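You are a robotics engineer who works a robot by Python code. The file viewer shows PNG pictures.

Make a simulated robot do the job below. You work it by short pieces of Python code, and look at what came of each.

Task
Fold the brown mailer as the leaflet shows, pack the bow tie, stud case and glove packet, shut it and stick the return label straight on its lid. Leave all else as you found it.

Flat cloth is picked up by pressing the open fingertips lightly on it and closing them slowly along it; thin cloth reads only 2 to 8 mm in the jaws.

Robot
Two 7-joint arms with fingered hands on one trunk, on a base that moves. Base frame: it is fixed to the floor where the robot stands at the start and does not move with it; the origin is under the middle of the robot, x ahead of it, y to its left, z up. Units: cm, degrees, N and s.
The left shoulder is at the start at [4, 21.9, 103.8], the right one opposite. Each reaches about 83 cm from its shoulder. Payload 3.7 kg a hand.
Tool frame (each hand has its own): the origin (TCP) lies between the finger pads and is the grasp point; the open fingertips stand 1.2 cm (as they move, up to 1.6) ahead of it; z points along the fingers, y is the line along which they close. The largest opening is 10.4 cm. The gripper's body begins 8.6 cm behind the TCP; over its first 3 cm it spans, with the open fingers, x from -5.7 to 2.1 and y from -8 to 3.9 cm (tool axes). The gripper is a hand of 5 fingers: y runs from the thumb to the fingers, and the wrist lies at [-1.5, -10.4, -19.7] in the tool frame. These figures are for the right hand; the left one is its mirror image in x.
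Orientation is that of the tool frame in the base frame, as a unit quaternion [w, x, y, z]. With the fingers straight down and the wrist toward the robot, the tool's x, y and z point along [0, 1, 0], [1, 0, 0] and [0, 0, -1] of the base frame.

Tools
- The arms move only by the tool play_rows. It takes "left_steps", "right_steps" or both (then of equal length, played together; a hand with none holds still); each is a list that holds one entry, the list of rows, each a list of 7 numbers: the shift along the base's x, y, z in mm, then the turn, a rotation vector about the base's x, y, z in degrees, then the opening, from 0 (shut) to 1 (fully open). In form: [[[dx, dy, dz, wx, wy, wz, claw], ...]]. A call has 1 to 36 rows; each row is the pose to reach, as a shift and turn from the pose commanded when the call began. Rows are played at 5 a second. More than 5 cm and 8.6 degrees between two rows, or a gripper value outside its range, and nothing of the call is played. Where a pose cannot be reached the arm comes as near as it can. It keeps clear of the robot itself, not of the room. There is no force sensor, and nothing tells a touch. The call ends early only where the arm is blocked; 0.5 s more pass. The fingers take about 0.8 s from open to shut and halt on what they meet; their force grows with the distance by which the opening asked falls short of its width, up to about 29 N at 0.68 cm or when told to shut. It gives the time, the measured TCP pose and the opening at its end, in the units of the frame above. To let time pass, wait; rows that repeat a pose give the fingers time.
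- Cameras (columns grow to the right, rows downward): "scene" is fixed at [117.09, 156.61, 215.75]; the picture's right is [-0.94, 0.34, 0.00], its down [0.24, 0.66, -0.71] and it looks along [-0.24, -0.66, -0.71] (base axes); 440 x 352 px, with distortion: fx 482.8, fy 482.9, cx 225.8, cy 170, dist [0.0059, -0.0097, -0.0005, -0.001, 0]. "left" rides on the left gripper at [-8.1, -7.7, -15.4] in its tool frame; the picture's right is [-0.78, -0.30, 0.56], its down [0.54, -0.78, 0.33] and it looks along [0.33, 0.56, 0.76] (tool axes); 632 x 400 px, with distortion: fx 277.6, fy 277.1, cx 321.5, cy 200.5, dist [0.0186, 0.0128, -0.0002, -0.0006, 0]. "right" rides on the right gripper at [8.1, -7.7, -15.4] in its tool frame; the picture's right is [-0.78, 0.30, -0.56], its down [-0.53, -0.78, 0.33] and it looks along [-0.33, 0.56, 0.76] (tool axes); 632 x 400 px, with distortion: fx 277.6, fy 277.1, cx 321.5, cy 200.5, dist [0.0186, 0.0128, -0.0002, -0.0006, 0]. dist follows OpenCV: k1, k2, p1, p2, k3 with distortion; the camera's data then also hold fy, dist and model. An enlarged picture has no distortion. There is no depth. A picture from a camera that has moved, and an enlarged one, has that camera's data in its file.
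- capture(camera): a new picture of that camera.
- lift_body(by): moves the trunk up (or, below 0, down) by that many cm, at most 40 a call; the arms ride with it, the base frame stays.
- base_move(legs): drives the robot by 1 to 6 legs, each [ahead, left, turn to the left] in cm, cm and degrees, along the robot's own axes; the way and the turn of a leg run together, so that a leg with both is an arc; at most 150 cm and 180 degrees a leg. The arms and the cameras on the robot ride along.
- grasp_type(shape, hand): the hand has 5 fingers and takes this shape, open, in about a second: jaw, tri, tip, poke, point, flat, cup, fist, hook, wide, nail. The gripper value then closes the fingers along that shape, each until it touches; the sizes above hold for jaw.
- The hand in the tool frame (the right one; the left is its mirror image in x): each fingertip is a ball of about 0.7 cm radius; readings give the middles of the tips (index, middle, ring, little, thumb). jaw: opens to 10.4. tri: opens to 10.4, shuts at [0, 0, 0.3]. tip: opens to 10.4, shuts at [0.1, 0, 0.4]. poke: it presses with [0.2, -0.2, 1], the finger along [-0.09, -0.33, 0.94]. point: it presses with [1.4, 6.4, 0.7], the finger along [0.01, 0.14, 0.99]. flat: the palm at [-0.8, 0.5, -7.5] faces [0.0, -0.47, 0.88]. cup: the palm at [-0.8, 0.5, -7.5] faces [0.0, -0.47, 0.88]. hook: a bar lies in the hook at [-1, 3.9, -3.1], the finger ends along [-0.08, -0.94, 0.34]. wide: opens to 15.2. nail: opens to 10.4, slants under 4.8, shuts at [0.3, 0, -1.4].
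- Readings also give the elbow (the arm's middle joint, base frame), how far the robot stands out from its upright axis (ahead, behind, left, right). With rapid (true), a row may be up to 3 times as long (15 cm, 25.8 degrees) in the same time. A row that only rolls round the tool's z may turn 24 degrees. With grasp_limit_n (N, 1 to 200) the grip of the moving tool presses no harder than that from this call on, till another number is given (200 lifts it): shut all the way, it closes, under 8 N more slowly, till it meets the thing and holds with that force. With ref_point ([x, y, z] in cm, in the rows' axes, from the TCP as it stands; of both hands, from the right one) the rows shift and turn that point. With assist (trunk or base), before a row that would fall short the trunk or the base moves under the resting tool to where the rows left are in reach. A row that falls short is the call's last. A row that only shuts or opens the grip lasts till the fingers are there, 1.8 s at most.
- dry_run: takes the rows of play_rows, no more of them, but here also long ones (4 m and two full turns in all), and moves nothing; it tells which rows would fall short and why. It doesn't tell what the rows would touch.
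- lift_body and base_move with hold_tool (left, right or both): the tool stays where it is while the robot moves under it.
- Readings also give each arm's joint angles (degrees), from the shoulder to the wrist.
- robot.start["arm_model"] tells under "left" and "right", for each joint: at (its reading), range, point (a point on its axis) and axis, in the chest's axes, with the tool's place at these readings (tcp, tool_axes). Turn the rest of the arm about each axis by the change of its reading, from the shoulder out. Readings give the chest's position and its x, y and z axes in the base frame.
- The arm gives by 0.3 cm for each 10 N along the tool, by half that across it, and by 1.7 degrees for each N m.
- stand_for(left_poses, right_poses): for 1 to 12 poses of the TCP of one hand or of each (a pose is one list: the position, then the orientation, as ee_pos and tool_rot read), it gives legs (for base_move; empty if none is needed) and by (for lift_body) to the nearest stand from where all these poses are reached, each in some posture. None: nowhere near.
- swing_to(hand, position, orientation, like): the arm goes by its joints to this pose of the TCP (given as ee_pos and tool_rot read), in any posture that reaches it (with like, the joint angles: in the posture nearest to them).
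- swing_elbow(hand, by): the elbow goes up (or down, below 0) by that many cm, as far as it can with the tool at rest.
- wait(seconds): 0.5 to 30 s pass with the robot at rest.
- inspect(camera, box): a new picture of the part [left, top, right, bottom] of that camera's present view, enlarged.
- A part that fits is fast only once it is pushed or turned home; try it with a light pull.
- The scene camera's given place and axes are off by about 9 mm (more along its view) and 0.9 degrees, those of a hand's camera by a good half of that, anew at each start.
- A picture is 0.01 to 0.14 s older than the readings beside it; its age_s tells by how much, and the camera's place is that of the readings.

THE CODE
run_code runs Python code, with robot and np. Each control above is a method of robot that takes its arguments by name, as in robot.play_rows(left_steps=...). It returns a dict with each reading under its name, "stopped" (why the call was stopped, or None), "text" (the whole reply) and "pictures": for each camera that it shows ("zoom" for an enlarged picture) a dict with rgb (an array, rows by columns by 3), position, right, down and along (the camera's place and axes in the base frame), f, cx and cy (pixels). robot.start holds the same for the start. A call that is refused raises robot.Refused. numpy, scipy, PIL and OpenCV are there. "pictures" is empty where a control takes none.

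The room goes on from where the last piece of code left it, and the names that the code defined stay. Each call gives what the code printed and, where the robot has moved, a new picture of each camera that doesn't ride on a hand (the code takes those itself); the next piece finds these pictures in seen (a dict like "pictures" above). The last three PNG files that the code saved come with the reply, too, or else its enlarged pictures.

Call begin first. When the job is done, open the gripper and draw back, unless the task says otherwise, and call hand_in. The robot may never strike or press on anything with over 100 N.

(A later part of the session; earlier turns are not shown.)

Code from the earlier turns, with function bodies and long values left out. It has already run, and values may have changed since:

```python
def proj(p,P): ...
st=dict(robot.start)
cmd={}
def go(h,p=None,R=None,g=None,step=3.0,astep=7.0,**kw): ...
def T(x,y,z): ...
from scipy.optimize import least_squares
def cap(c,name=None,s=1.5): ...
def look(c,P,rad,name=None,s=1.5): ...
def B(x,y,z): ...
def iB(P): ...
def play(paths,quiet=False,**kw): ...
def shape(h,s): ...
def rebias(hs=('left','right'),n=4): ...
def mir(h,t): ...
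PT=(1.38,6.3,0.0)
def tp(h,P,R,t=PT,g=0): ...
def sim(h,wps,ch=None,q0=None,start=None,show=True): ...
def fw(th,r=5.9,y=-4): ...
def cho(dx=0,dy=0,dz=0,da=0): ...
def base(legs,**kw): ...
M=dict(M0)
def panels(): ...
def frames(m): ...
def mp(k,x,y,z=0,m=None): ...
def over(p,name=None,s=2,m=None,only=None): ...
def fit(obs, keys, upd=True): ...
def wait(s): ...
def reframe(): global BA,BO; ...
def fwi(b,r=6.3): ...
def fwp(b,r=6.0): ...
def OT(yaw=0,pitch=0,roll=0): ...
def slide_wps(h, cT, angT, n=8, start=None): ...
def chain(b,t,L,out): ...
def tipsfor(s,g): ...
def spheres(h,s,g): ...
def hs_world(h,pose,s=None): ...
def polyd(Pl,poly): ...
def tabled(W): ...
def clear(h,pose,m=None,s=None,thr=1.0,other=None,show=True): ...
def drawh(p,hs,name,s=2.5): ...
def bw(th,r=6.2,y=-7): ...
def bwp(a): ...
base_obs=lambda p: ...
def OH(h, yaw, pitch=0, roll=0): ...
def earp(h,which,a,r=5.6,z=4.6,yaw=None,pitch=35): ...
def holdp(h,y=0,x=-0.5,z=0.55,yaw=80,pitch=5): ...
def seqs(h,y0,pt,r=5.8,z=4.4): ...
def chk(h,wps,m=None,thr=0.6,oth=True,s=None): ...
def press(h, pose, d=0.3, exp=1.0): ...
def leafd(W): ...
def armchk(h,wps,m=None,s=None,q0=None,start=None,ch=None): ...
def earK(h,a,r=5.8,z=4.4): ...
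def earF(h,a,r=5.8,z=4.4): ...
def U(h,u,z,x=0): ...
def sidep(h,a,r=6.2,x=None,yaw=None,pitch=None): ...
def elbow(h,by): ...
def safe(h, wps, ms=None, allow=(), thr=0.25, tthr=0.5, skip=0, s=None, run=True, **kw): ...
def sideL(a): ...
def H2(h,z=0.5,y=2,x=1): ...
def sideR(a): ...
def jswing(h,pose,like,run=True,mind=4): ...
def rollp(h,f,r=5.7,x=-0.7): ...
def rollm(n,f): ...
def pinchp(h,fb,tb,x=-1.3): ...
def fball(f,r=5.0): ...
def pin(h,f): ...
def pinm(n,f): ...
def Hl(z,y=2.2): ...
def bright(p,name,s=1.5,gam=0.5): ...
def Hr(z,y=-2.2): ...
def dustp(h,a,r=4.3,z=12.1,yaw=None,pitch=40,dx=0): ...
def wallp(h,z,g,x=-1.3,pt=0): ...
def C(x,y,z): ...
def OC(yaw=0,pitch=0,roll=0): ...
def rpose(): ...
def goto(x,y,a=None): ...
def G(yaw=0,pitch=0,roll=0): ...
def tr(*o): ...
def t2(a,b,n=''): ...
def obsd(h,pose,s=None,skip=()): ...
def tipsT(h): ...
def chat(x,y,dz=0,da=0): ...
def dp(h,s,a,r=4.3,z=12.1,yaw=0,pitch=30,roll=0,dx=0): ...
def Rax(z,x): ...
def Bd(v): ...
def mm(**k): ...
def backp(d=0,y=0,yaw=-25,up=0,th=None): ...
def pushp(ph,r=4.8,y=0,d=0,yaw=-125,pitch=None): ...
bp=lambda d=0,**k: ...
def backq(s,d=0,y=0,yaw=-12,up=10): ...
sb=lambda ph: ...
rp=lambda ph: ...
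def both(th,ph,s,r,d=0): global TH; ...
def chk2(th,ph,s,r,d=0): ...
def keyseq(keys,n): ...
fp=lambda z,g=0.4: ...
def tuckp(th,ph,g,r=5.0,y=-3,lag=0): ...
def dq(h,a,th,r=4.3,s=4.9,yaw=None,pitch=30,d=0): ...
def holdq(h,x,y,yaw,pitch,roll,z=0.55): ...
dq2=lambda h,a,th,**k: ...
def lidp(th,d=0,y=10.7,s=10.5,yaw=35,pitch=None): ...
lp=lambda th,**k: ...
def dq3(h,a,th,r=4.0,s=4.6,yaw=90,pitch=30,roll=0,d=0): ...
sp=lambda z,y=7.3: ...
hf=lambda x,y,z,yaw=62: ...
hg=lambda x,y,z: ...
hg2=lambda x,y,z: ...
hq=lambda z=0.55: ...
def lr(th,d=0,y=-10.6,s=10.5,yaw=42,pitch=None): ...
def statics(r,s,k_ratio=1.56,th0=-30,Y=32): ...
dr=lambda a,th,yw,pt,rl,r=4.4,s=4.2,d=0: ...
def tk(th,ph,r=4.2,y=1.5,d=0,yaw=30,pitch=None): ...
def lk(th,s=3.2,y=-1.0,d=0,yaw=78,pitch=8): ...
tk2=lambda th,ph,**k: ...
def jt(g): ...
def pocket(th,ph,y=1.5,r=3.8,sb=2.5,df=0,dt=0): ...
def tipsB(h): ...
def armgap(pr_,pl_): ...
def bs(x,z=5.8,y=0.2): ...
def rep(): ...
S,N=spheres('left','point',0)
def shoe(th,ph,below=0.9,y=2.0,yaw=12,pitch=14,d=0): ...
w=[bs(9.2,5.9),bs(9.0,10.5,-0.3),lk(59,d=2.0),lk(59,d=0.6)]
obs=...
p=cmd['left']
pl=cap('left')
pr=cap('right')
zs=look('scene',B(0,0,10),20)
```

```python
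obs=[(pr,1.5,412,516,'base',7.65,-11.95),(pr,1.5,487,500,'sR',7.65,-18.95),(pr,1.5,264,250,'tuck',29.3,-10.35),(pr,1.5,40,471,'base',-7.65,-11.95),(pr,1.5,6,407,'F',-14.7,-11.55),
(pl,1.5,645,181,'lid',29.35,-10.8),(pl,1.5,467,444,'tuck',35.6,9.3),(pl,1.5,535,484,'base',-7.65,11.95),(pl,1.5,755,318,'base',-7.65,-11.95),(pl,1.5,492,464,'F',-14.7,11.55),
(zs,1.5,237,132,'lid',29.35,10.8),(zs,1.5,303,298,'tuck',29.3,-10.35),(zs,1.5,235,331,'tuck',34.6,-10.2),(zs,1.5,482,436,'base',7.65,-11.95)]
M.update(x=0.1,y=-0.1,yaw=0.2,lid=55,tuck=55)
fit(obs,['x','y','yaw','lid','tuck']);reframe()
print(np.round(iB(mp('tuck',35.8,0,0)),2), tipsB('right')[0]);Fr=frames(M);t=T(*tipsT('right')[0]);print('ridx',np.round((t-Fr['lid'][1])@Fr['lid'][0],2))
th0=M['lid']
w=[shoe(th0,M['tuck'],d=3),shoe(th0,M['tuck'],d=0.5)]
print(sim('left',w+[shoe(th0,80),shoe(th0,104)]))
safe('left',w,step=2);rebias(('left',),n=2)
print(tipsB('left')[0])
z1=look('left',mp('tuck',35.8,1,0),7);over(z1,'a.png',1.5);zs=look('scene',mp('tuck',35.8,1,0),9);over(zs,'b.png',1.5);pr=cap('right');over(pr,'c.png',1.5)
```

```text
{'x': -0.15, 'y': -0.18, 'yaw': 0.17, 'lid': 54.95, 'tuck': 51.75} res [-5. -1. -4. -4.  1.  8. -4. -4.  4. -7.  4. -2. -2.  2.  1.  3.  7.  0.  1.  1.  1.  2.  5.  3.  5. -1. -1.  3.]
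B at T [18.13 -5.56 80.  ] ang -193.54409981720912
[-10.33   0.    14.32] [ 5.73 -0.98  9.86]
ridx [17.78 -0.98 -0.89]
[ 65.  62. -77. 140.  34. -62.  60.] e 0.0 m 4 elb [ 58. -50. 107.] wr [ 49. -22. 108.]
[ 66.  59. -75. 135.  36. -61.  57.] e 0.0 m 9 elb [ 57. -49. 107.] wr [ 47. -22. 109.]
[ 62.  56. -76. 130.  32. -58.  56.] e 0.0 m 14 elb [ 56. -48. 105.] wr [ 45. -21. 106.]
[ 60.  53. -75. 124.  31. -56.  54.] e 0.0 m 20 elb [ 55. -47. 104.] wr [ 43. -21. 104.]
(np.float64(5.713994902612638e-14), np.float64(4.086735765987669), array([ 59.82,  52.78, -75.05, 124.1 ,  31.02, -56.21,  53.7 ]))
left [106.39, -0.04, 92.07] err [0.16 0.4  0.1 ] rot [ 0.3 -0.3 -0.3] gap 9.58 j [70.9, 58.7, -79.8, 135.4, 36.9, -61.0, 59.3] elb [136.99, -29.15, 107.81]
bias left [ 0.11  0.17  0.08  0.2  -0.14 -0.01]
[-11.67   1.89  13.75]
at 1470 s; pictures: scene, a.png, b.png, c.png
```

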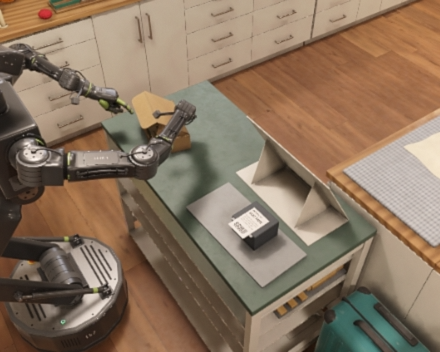

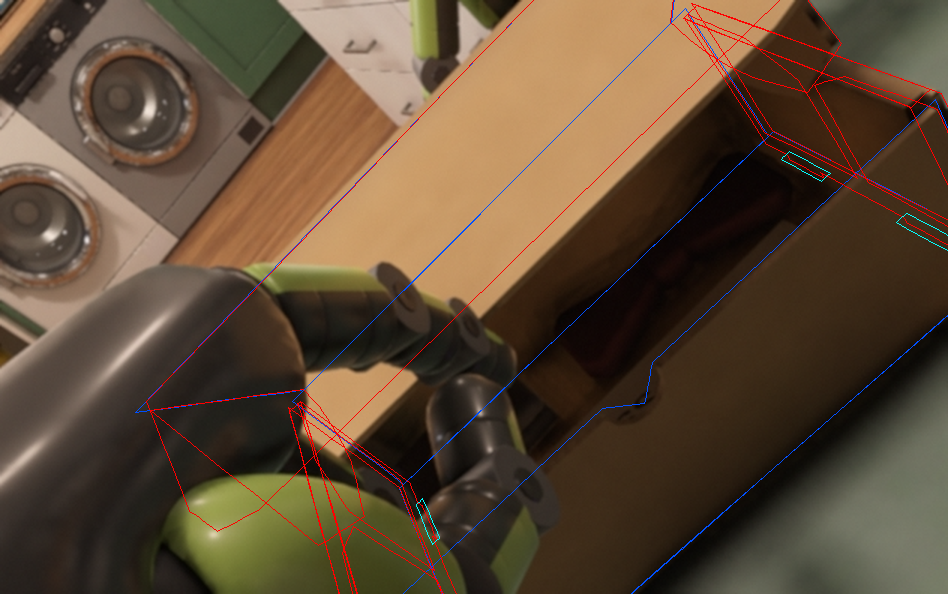

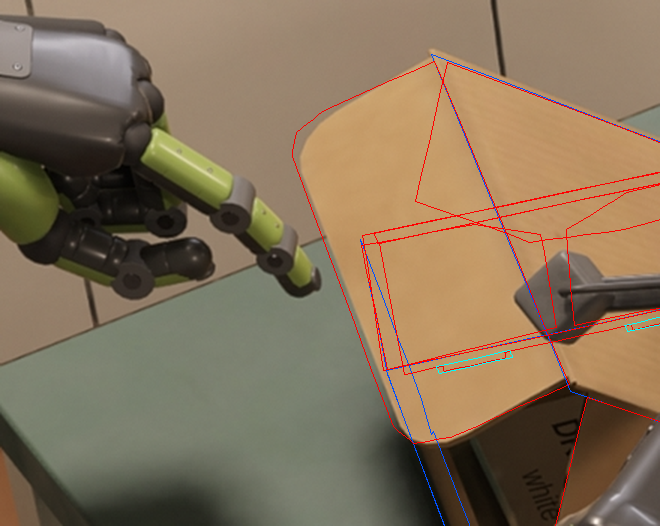

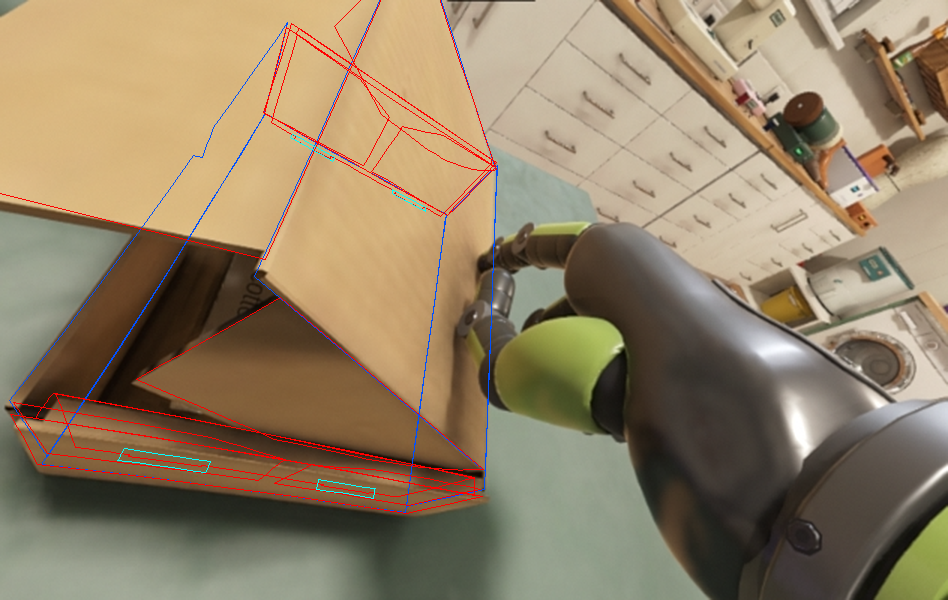

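```python
M['tuck']=56
def sh(th,ph,d=0,db=0): return shoe(th,ph,below=np.interp(ph,[56,104],[0.65,1.1])+db,pitch=np.interp(ph,[56,72,87,104],[-8,2,9,14]),d=d)
for ph in (56,72,87,104): clear('left',sh(55,ph),mm(tuck=ph),'point',0.8,other=(tuple(cmd['right']),))
safe('left',[sh(55,56,d=0.6)],allow=('idx',),step=1,astep=4);rebias(('left',),n=1)
play({'left':[sh(55,56,0.3),sh(55,56,0)]+[sh(55,ph,-0.05) for ph in np.linspace(59,78,7)]})
M['tuck']=78;print(tipsB('left')[0],np.round(iB(cmd['left'][0]+cmd['left'][1]@mir('left',PT)),2),tipsB('right')[0])
pl=cap('left');over(pl,'a.png',1.5);zs=look('scene',B(-3,0,10),15);over(zs,'b.png',1.5);pr=cap('right');over(pr,'c.png',1.5)
```

```text
[(-0.0, 'tuck', 'idx2'), (0.2, 'tuck', 'idxTIP')]
    [(0.0, 'tuck', 'idx2'), (0.3, 'tuck', 'idxTIP')]
    [(0.0, 'tuck', 'idx2'), (0.4, 'tuck', 'idxTIP')]
    [(0.0, 'tuck', 'idx2'), (0.6, 'tuck', 'idxTIP'), (0.7, 'F', 'idxTIP')]
left [106.58, -0.4, 94.7] err [0.07 0.13 0.03] rot [-0.1 -0.1 -0.1] gap 9.58 j [83.7, 48.1, -78.1, 122.1, 69.0, -78.5, 47.4] elb [130.74, -26.84, 111.74]
bias left [ 0.05  0.01 -0.08 -0.    0.01 -0.01]
left [104.86, -0.39, 90.5] err [ 0.22  0.13 -0.01] rot [ 0.  -0.3 -0.2] gap 9.58 j [72.4, 52.7, -80.2, 126.3, 47.1, -64.6, 52.3] elb [134.01, -27.98, 108.68]
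[-10.03   1.85  11.06] [-9.82  1.98 11.04] [ 5.73 -1.1   9.8 ]
at 1475 s; pictures: scene, a.png, b.png, c.png
```

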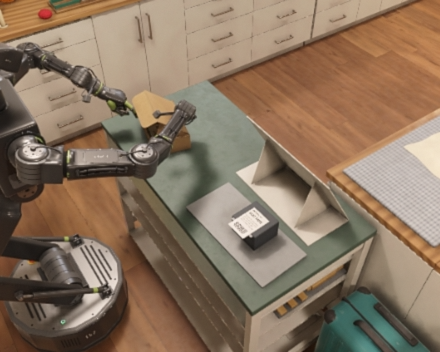

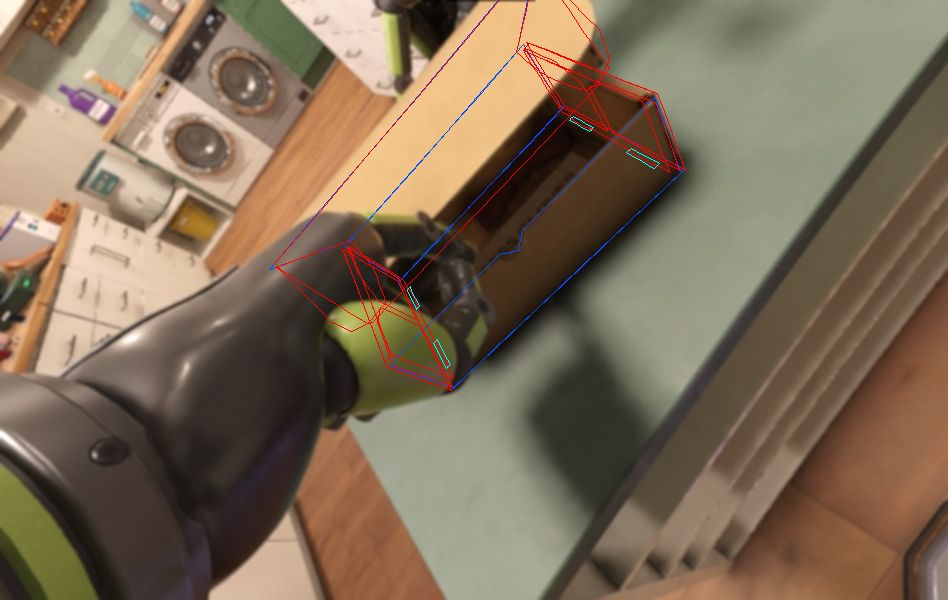

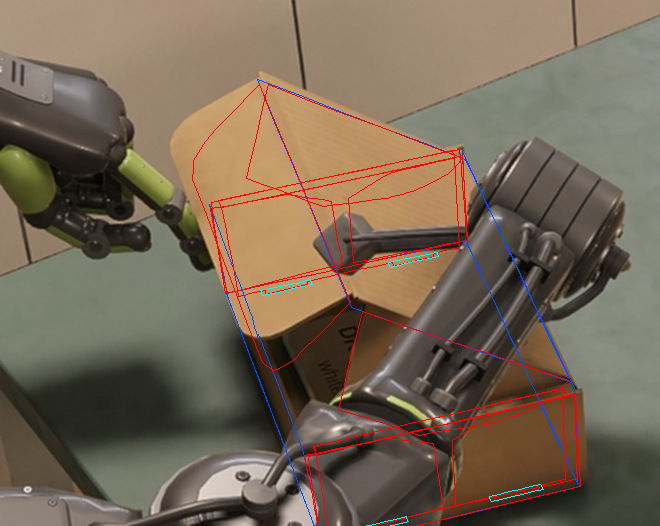

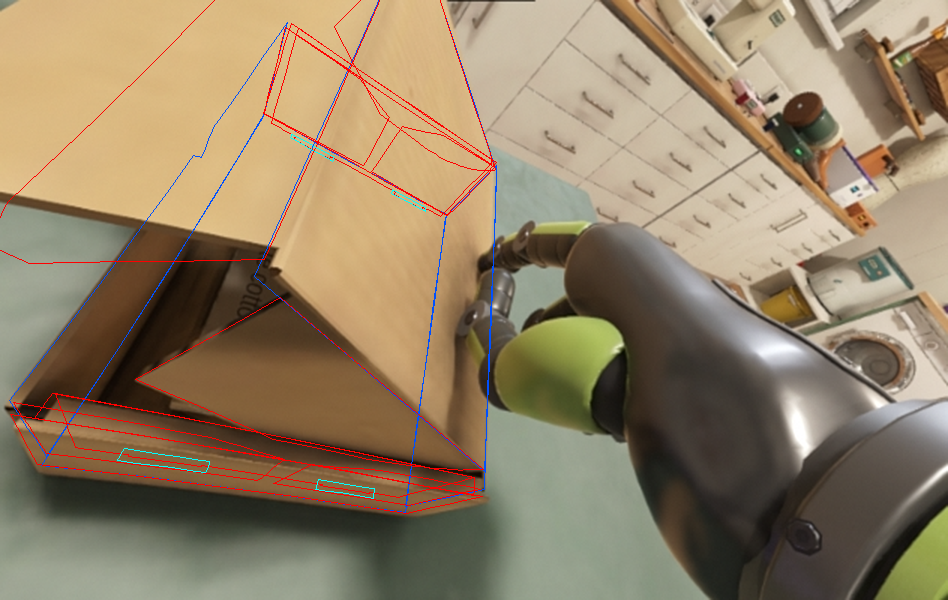

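```python
def edgefit(obs,x0=(-9,12)):
    def f(x):
        out=[]
        for p,s,u,v in obs:
            uv=(proj(p,np.array([B(x[0],y,x[1]) for y in np.linspace(-12,12,97)]))+0.5)*s
            d=np.linalg.norm(uv-[u,v],axis=1);i=min(max(d.argmin(),1),95);t=uv[i+1]-uv[i-1];t/=np.linalg.norm(t);e=np.array([u,v])-uv[i];out.append(t[0]*e[1]-t[1]*e[0])
        return out
    so=least_squares(f,x0,diff_step=1e-3);print('edge',np.round(so.x,2),np.round(so.fun,1));return so.x
e=edgefit([(pl,1.5,445,212),(pl,1.5,560,80),(zs,1.5,174,160),(zs,1.5,235,318)])
z1=look('left',B(e[0],1.5,e[1]),6,'a.png');z2=look('scene',B(e[0],1.5,e[1]),6,'b.png')
W,r,N=hs_world('left',(np.array(st['left_ee_pos']),cmd['left'][1],0))
for w_,r_,n in zip(W,r,N):
    if n.startswith('idx'): print(n,np.round(iB(w_),2),r_)
```

```text
edge [-9.88 14.06] [-2.8  2.6 -0.7  0.7]
idx0 [-13.68   3.11  18.43] 1.0
idx0 [-12.64   2.81  17.45] 0.9666666666666667
idx0 [-11.6    2.51  16.46] 0.9333333333333333
idx1 [-10.56   2.21  15.47] 0.9
idx1 [-10.33   2.12  14.64] 0.8666666666666667
idx1 [-10.1    2.02  13.81] 0.8333333333333334
idx2 [-9.87  1.92 12.98] 0.8
idx2 [-9.93  1.9  12.32] 0.7666666666666667
idx2 [-10.     1.88  11.66] 0.7333333333333333
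idxTIP [-10.07   1.87  10.99] 0.7
at 1475 s; pictures: a.png, b.png
```

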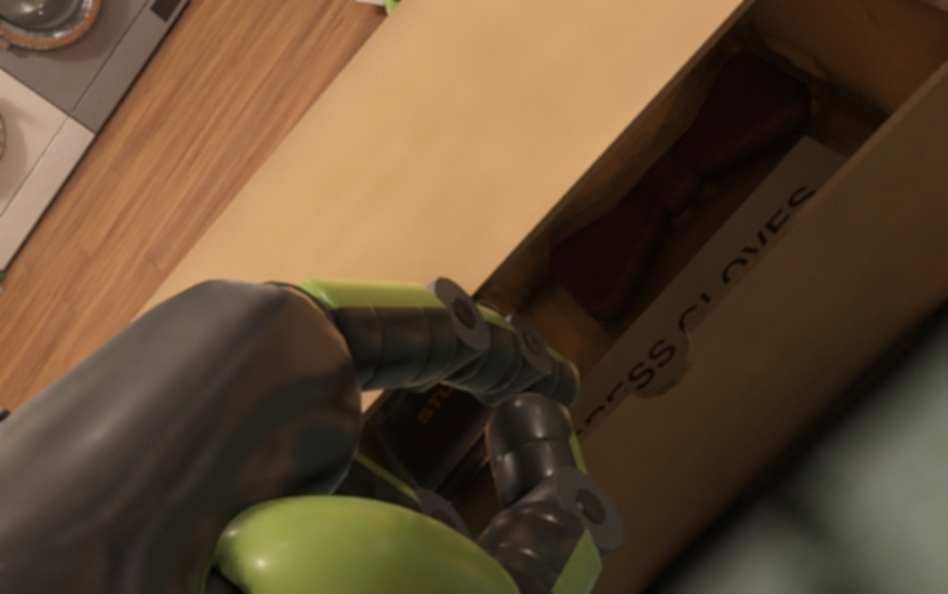

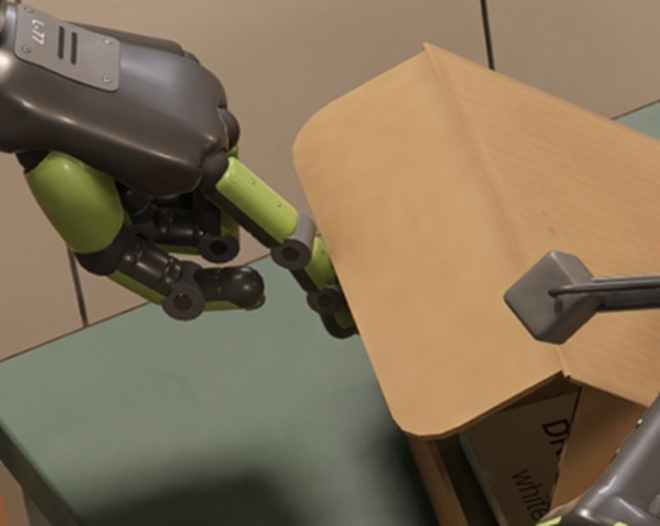

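```python
def sh(th,ph,d=0,db=0): return shoe(th,ph,below=np.interp(ph,[56,104],[0.4,0.9])+db,pitch=np.interp(ph,[56,72,87,104],[-14,-8,0,10]),d=d-0.55)
M['tuck']=56
p=cmd['left'];go('left',p[0]+Bd([-1.8,0,0]),step=1,quiet=True)
safe('left',[sh(55,56,d=1.8),sh(55,56,d=1.0)],allow=('idx',),step=1.5,astep=5);rebias(('left',),n=1)
play({'left':[sh(55,56,0.6),sh(55,56,0.2)]+[sh(55,ph) for ph in np.linspace(58,78,7)]})
M['tuck']=78;print(tipsB('left')[0],np.round(iB(cmd['left'][0]+cmd['left'][1]@mir('left',PT)),2),tipsB('right')[0])
pl=cap('left');over(pl,'a.png',1.5);zs=look('scene',B(-3,0,10),15);over(zs,'b.png',1.5);pr=cap('right');over(pr,'c.png',1.5)
```

```text
left [106.21, -0.6, 95.54] err [ 0.05 -0.09 -0.1 ] rot [ 0.1  0.2 -0.2] gap 9.58 j [86.5, 44.8, -78.7, 116.1, 75.3, -82.4, 44.3] elb [129.31, -25.68, 112.52]
bias left [-0.11 -0.12  0.03 -0.11  0.05 -0.16]
left [104.4, -0.45, 91.75] err [ 0.18  0.1  -0.04] rot [ 0.   0.1 -0.2] gap 0.0 j [79.4, 47.7, -80.4, 119.7, 61.4, -72.2, 47.2] elb [131.01, -26.91, 110.24]
[-9.56  1.91 11.29] [-9.39  2.01 11.26] [ 5.78 -0.99 10.01]
at 1480 s; pictures: scene, a.png, b.png, c.png
```

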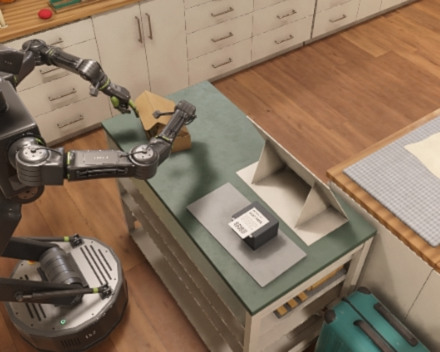

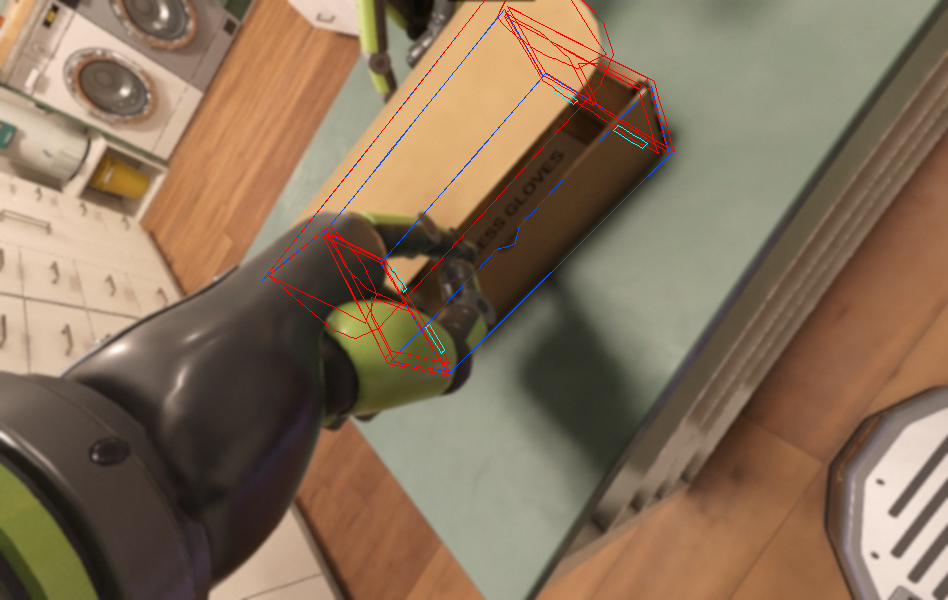

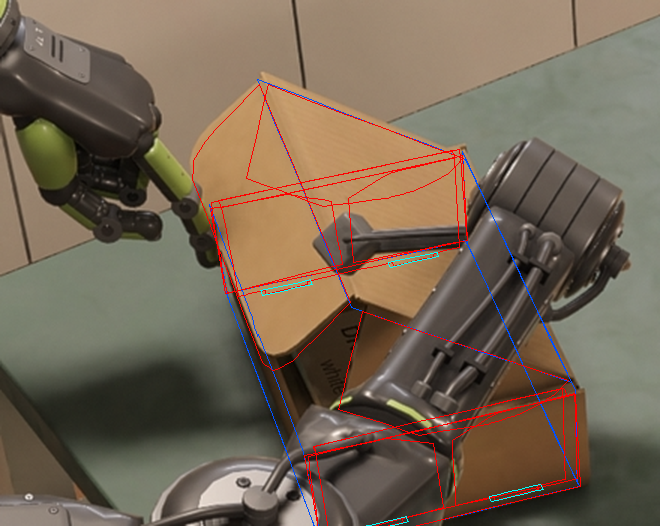

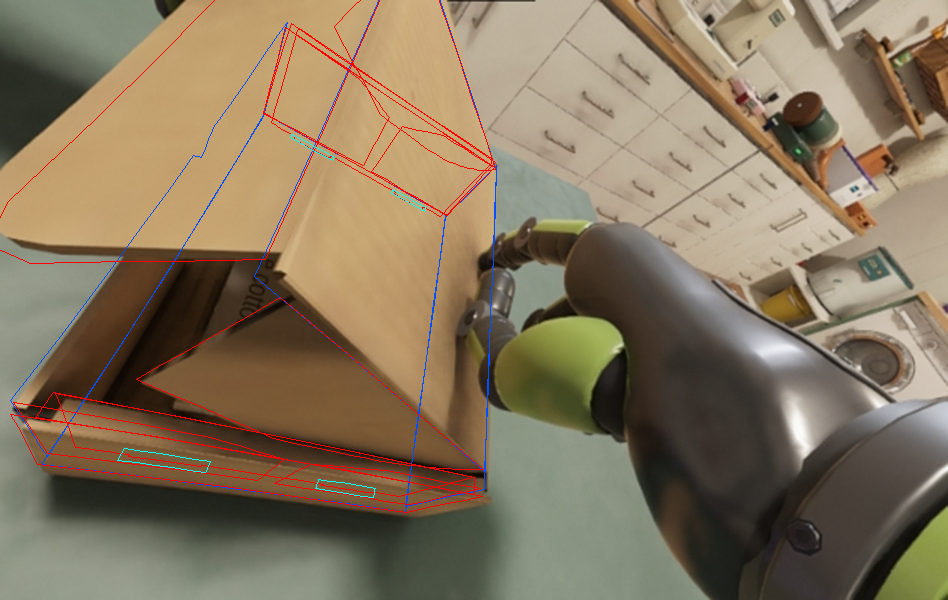

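```python
def sh(th,ph,d=0,db=0): return shoe(th,ph,below=np.interp(ph,[78,104],[0.63,0.5])+db,pitch=np.interp(ph,[72,78,95,104],[-8,-5,-2,3]),d=d-0.6)
play({'left':[sh(55,ph) for ph in np.linspace(81,98,7)]})
M.update(lid=53.5,tuck=95);print(tipsB('left')[0],np.round(iB(cmd['left'][0]+cmd['left'][1]@mir('left',PT)),2),tipsB('right')[0])
pl=cap('left');over(pl,'a.png',1.5);zs=look('scene',B(-3,0,10),15);over(zs,'b.png',1.5);pr=cap('right');over(pr,'c.png',1.5)
```

```text
left [102.58, -0.61, 89.69] err [ 0.18 -0.05 -0.22] rot [ 0.1  0.1 -0.5] gap 9.59 j [75.5, 47.9, -81.1, 118.4, 54.2, -66.3, 47.5] elb [130.93, -26.53, 108.71]
[-7.83  2.03  9.69] [-7.55  2.    9.88] [ 5.97 -1.   10.03]
at 1482 s; pictures: scene, a.png, b.png, c.png
```

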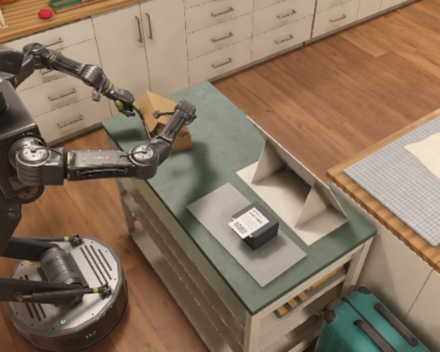

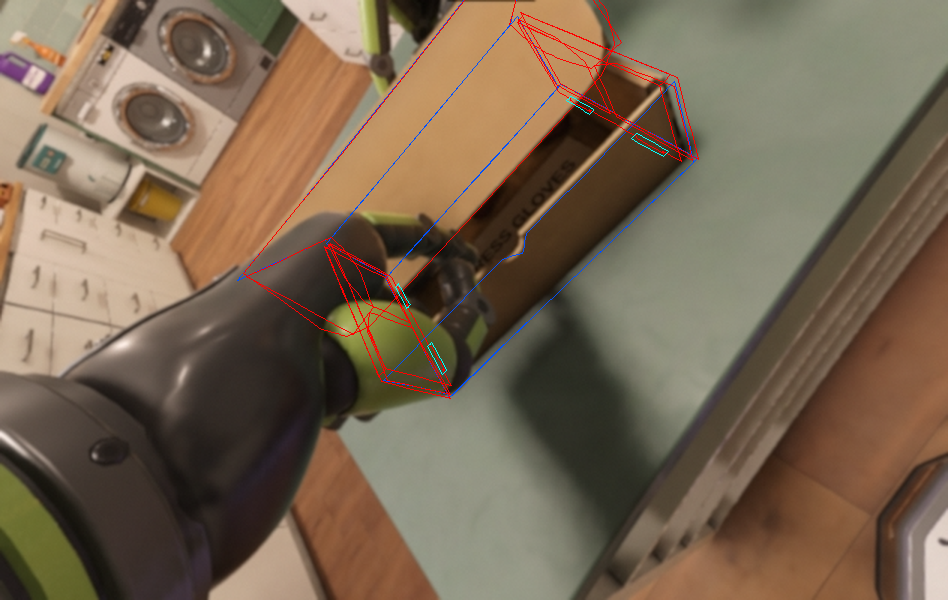

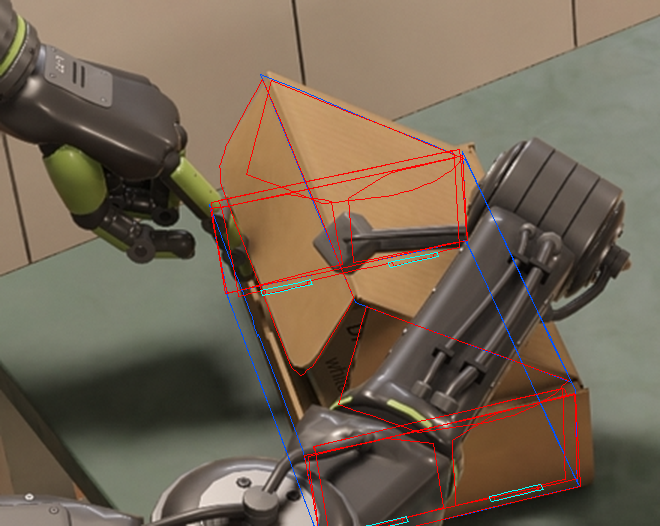

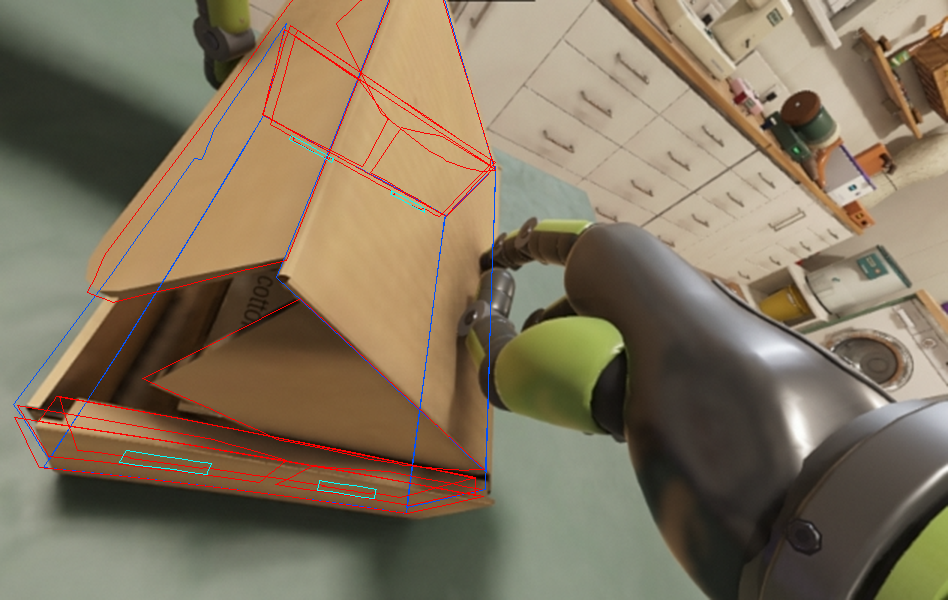

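```python
obs=[(pr,1.5,415,519,'base',7.65,-11.95),(pr,1.5,494,502,'sR',7.65,-18.95),(pr,1.5,284,260,'tuck',29.3,-10.35),(pr,1.5,56,473,'base',-7.65,-11.95),(pr,1.5,27,406,'F',-14.7,-11.55),
(pl,1.5,690,156,'base',-7.65,-11.95),(pl,1.5,660,84,'F',-14.7,-11.55),(pl,1.5,452,392,'base',-7.65,11.95),
(zs,1.5,268,71,'lid',29.35,10.8),(zs,1.5,356,298,'tuck',29.3,-10.35),(zs,1.5,592,484,'base',7.65,-11.95),(zs,1.5,472,143,'sL',7.65,18.95)]
M.update(x=0.4,y=-0.1,yaw=0.2)
fit(obs,['x','y','yaw','lid']);reframe()
Fr=frames(M);t=T(*tipsT('right')[0]);print('ridx',np.round((t-Fr['lid'][1])@Fr['lid'][0],2))
th=M['lid']
play({'left':[sh(55,ph) for ph in np.linspace(97,107,6)]})
M.update(tuck=104);print(tipsB('left')[0],np.round(iB(cmd['left'][0]+cmd['left'][1]@mir('left',PT)),2),tipsB('right')[0])
pl=cap('left');over(pl,'a.png',1.5);zs=look('scene',B(-3,0,10),15);over(zs,'b.png',1.5);pr=cap('right');over(pr,'c.png',1.5)
```

```text
{'x': 0.47, 'y': 0.02, 'yaw': -0.82, 'lid': 54.97} res [-3. -1. -5. -2.  4.  7. -5. -5.  7. -4.  5.  2.  8. -2. -7.  2. -1.  6. -0.  3. -5.  3. -2.  4.]
B at T [17.67 -5.47 80.  ] ang -194.36196056700805
ridx [18.05 -0.94 -0.9 ]
left [101.13, -0.6, 89.03] err [ 0.23  0.16 -0.1 ] rot [-0.1 -0.5 -0.3] gap 9.59 j [73.7, 47.8, -81.1, 116.5, 51.0, -62.4, 46.6] elb [131.44, -26.69, 107.93]
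[-6.91  1.82  9.32] [-6.59  1.99  9.46] [ 5.47 -1.03  9.93]
at 1483 s; pictures: scene, a.png, b.png, c.png
```

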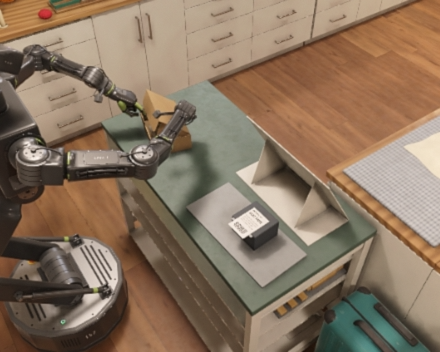

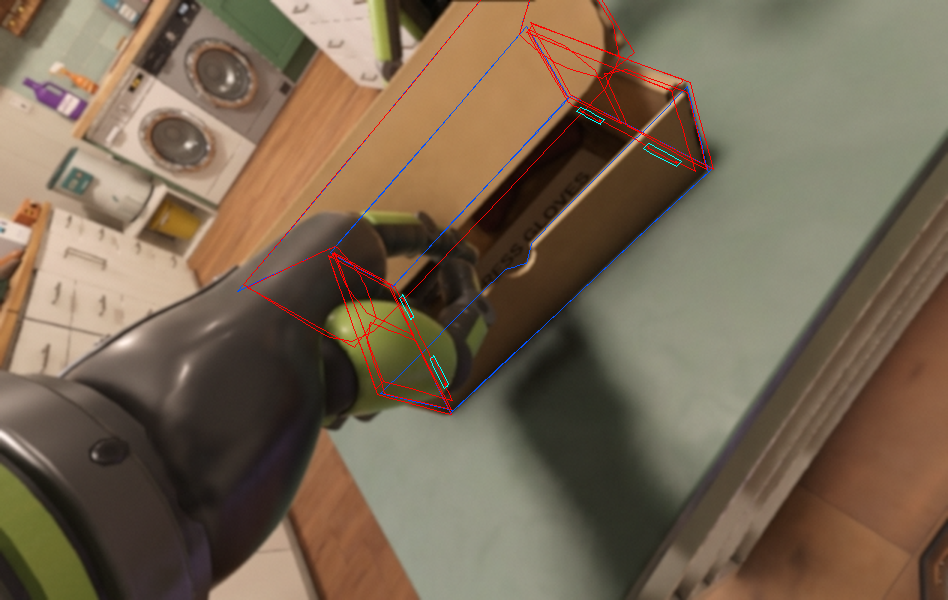

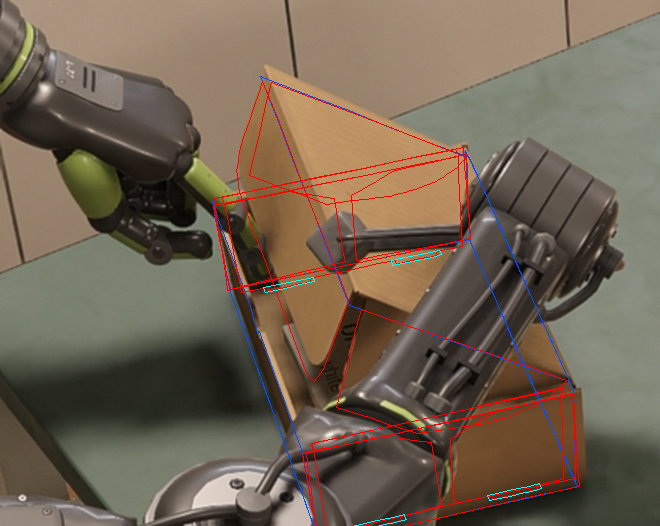

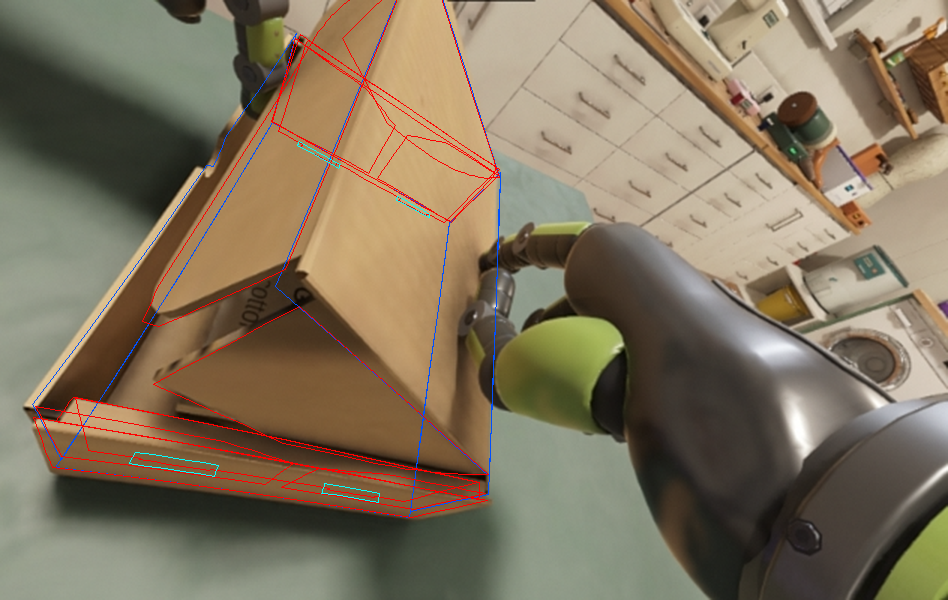

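```python
RL=cmd['left'][1]
ths=np.linspace(59,74,9)
play({'right':[lk(t,s=3.4) for t in ths],'left':[tp('left',B(np.interp(t,[59,74],[-6.65,-6.85]),2,np.interp(t,[59,74],[9.35,8.75])),RL) for t in ths]})
M.update(lid=68,tuck=104);print(tipsB('left')[0],tipsB('right')[0])
pl=cap('left');over(pl,'a.png',1.5);zs=look('scene',B(-3,0,10),15);over(zs,'b.png',1.5);pr=cap('right');over(pr,'c.png',1.5)
```

```text
right [83.35, 11.4, 88.8] err [-0.34  0.02  0.56] rot [-1.   0.1 -0.8] gap 9.63 j [77.9, 25.7, -80.9, 64.0, 102.4, -47.7, -34.0] elb [104.51, 46.89, 108.34]
left [101.37, -0.68, 88.4] err [ 0.22  0.09 -0.02] rot [ 0.1  0.  -0.2] gap 0.01 j [72.6, 48.3, -81.3, 117.1, 49.5, -61.7, 47.2] elb [131.62, -26.87, 107.2]
[-7.03  1.91  8.58] [ 5.2  -1.06  9.75]
at 1486 s; pictures: scene, a.png, b.png, c.png
```

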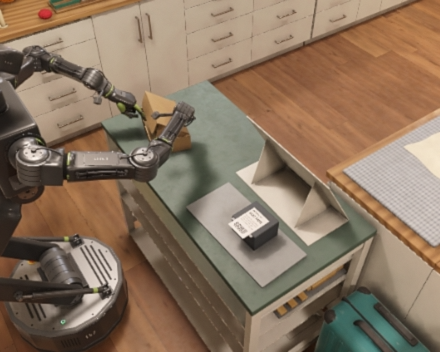

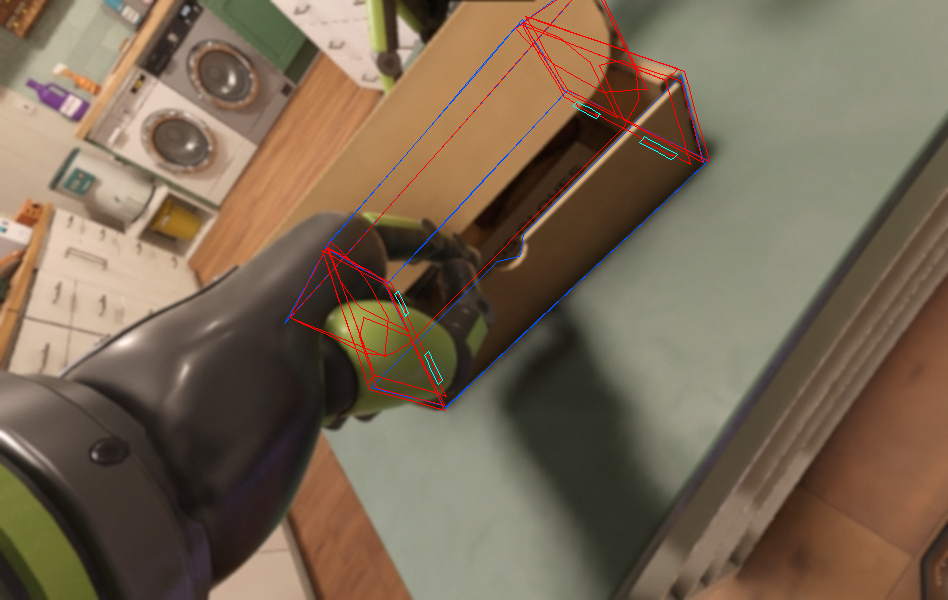

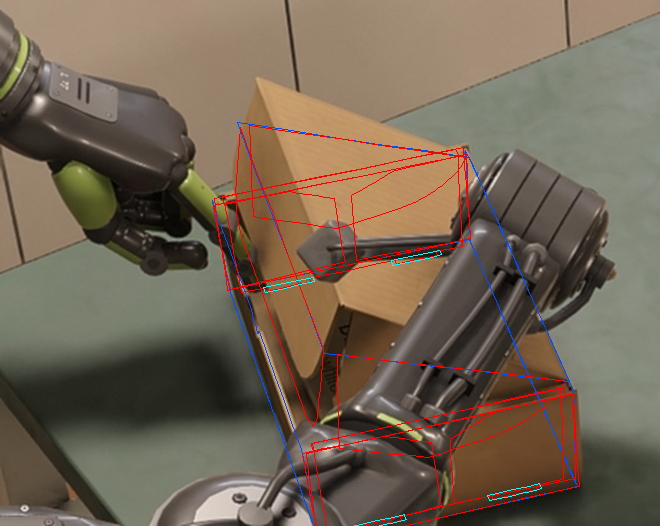

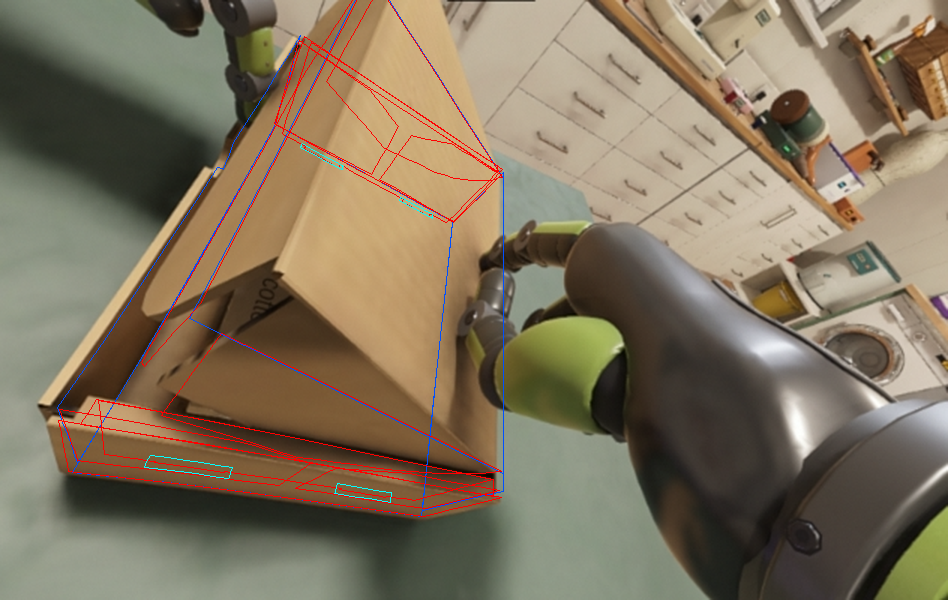

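```python
go('right',*lk(66,s=3.4),step=0.5)
RL=OH('left',12,-3)
go('left',*tp('left',B(-6.75,2,10.0),RL),step=0.4,astep=2)
print(tipsB('left')[0],tipsB('right')[0])
pl=cap('left');zs=look('scene',B(-3,0,10),15);pr=cap('right')
M.update(lid=58,tuck=104);over(pl,'a.png',1.5);over(zs,'b.png',1.5);over(pr,'c.png',1.5)
```

```text
right [83.24, 11.26, 88.99] err [-0.16 -0.13  0.36] rot [-0.8 -0.  -0.6] gap 9.63 j [78.1, 25.2, -80.8, 63.1, 102.6, -48.5, -34.4] elb [104.34, 46.55, 108.3]
left [101.18, -0.75, 90.26] err [ 0.13  0.02 -0.07] rot [-0.2  0.1 -0.1] gap 9.62 j [77.9, 45.2, -81.7, 113.2, 59.0, -67.3, 43.9] elb [129.74, -26.06, 109.41]
[-7.    2.16  9.9 ] [ 5.41 -1.05 10.27]
at 1488 s; pictures: scene, a.png, b.png, c.png
```

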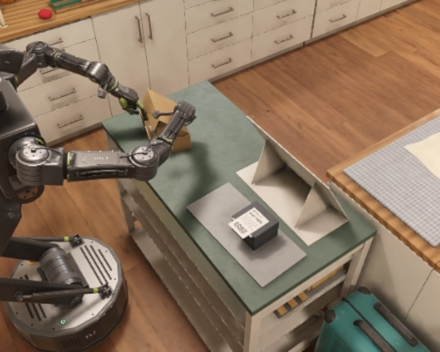

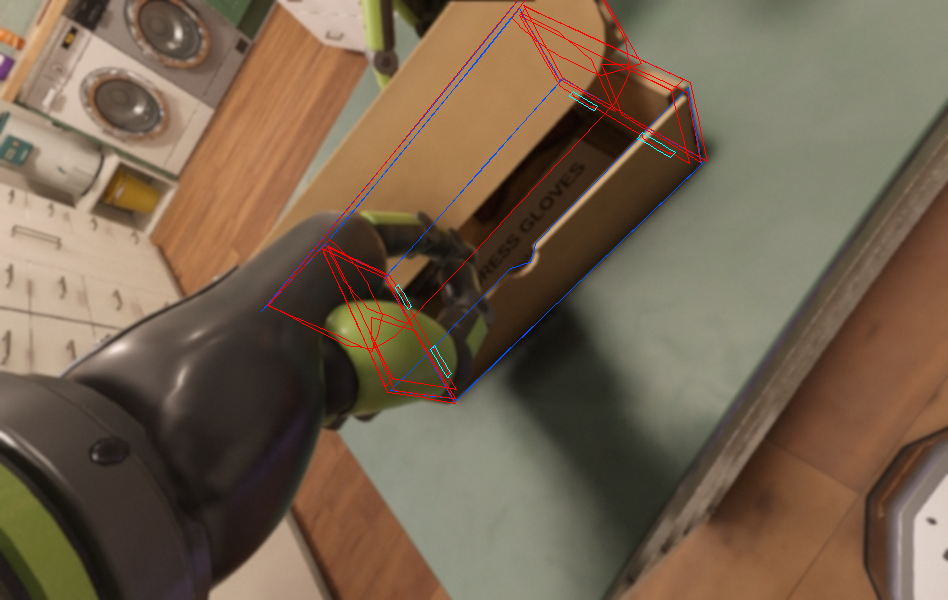

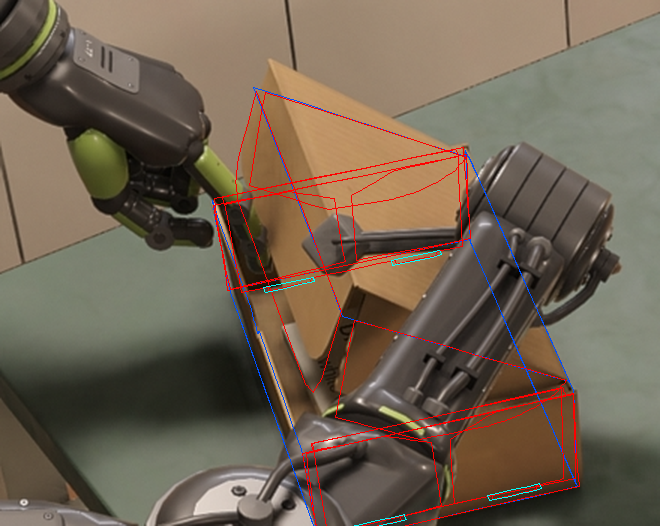

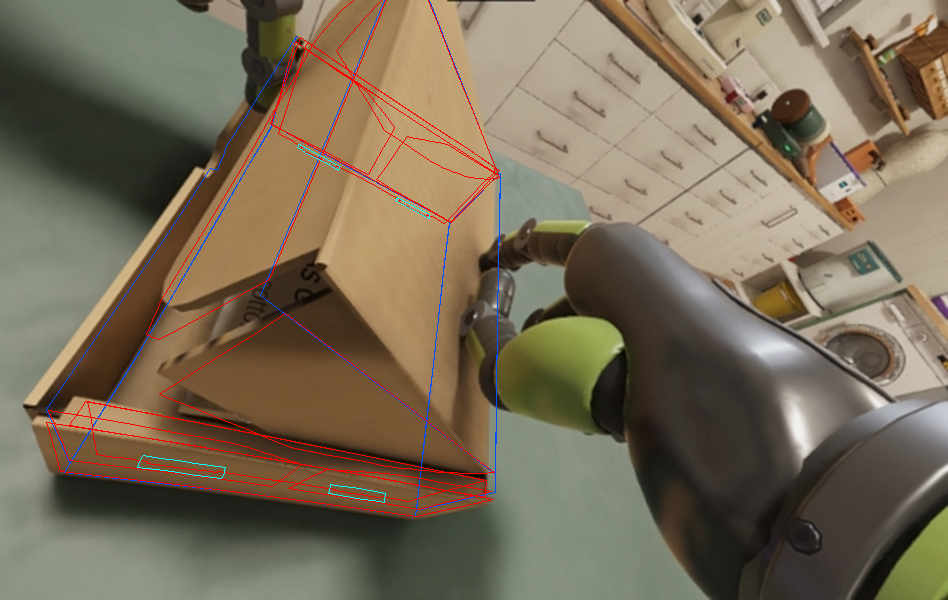

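```python
P=T(*tipsT('left')[0])+np.array([0,0,1.2])
z1=look('right',P,3.5,'a.png');z2=look('left',P,3.5,'b.png');z3=look('scene',P,5,'c.png')
e=edgefit([(pl,1.5,475,212),(pl,1.5,575,100),(zs,1.5,272,262),(zs,1.5,305,345),(pr,1.5,170,288),(pr,1.5,240,160)],(-6,11))
W,r,N=hs_world('left',(np.array(st['left_ee_pos']),cmd['left'][1],0))
for w_,r_,n in zip(W,r,N):
    if n.startswith(('idx1','idx2','idxT')): print(n,np.round(iB(w_),2),round(r_,2))
print(st['right_fingertips'],st['left_fingertips'])
```

```text
edge [-6.46 11.16] [-1.5 -0.1  1.3  3.4  1.9 -4.2]
idx1 [-6.8   2.21 14.41] 0.9
idx1 [-6.68  2.14 13.56] 0.87
idx1 [-6.57  2.07 12.7 ] 0.83
idx2 [-6.45  1.99 11.85] 0.8
idx2 [-6.6   1.99 11.2 ] 0.77
idx2 [-6.76  1.99 10.55] 0.73
idxTIP [-6.91  1.99  9.9 ] 0.7
[[1.4, 6.33, -0.15], [-1.01, -0.66, -5.69], [-2.52, -1.0, -6.27], [-3.73, -1.03, -6.69], [1.77, 3.12, -2.7]] [[-1.22, 6.15, 0.04], [1.06, -0.61, -5.83], [2.46, -0.93, -6.28], [3.7, -1.04, -6.71], [-1.78, 3.12, -2.6]]
at 1488 s; pictures: a.png, b.png, c.png
```

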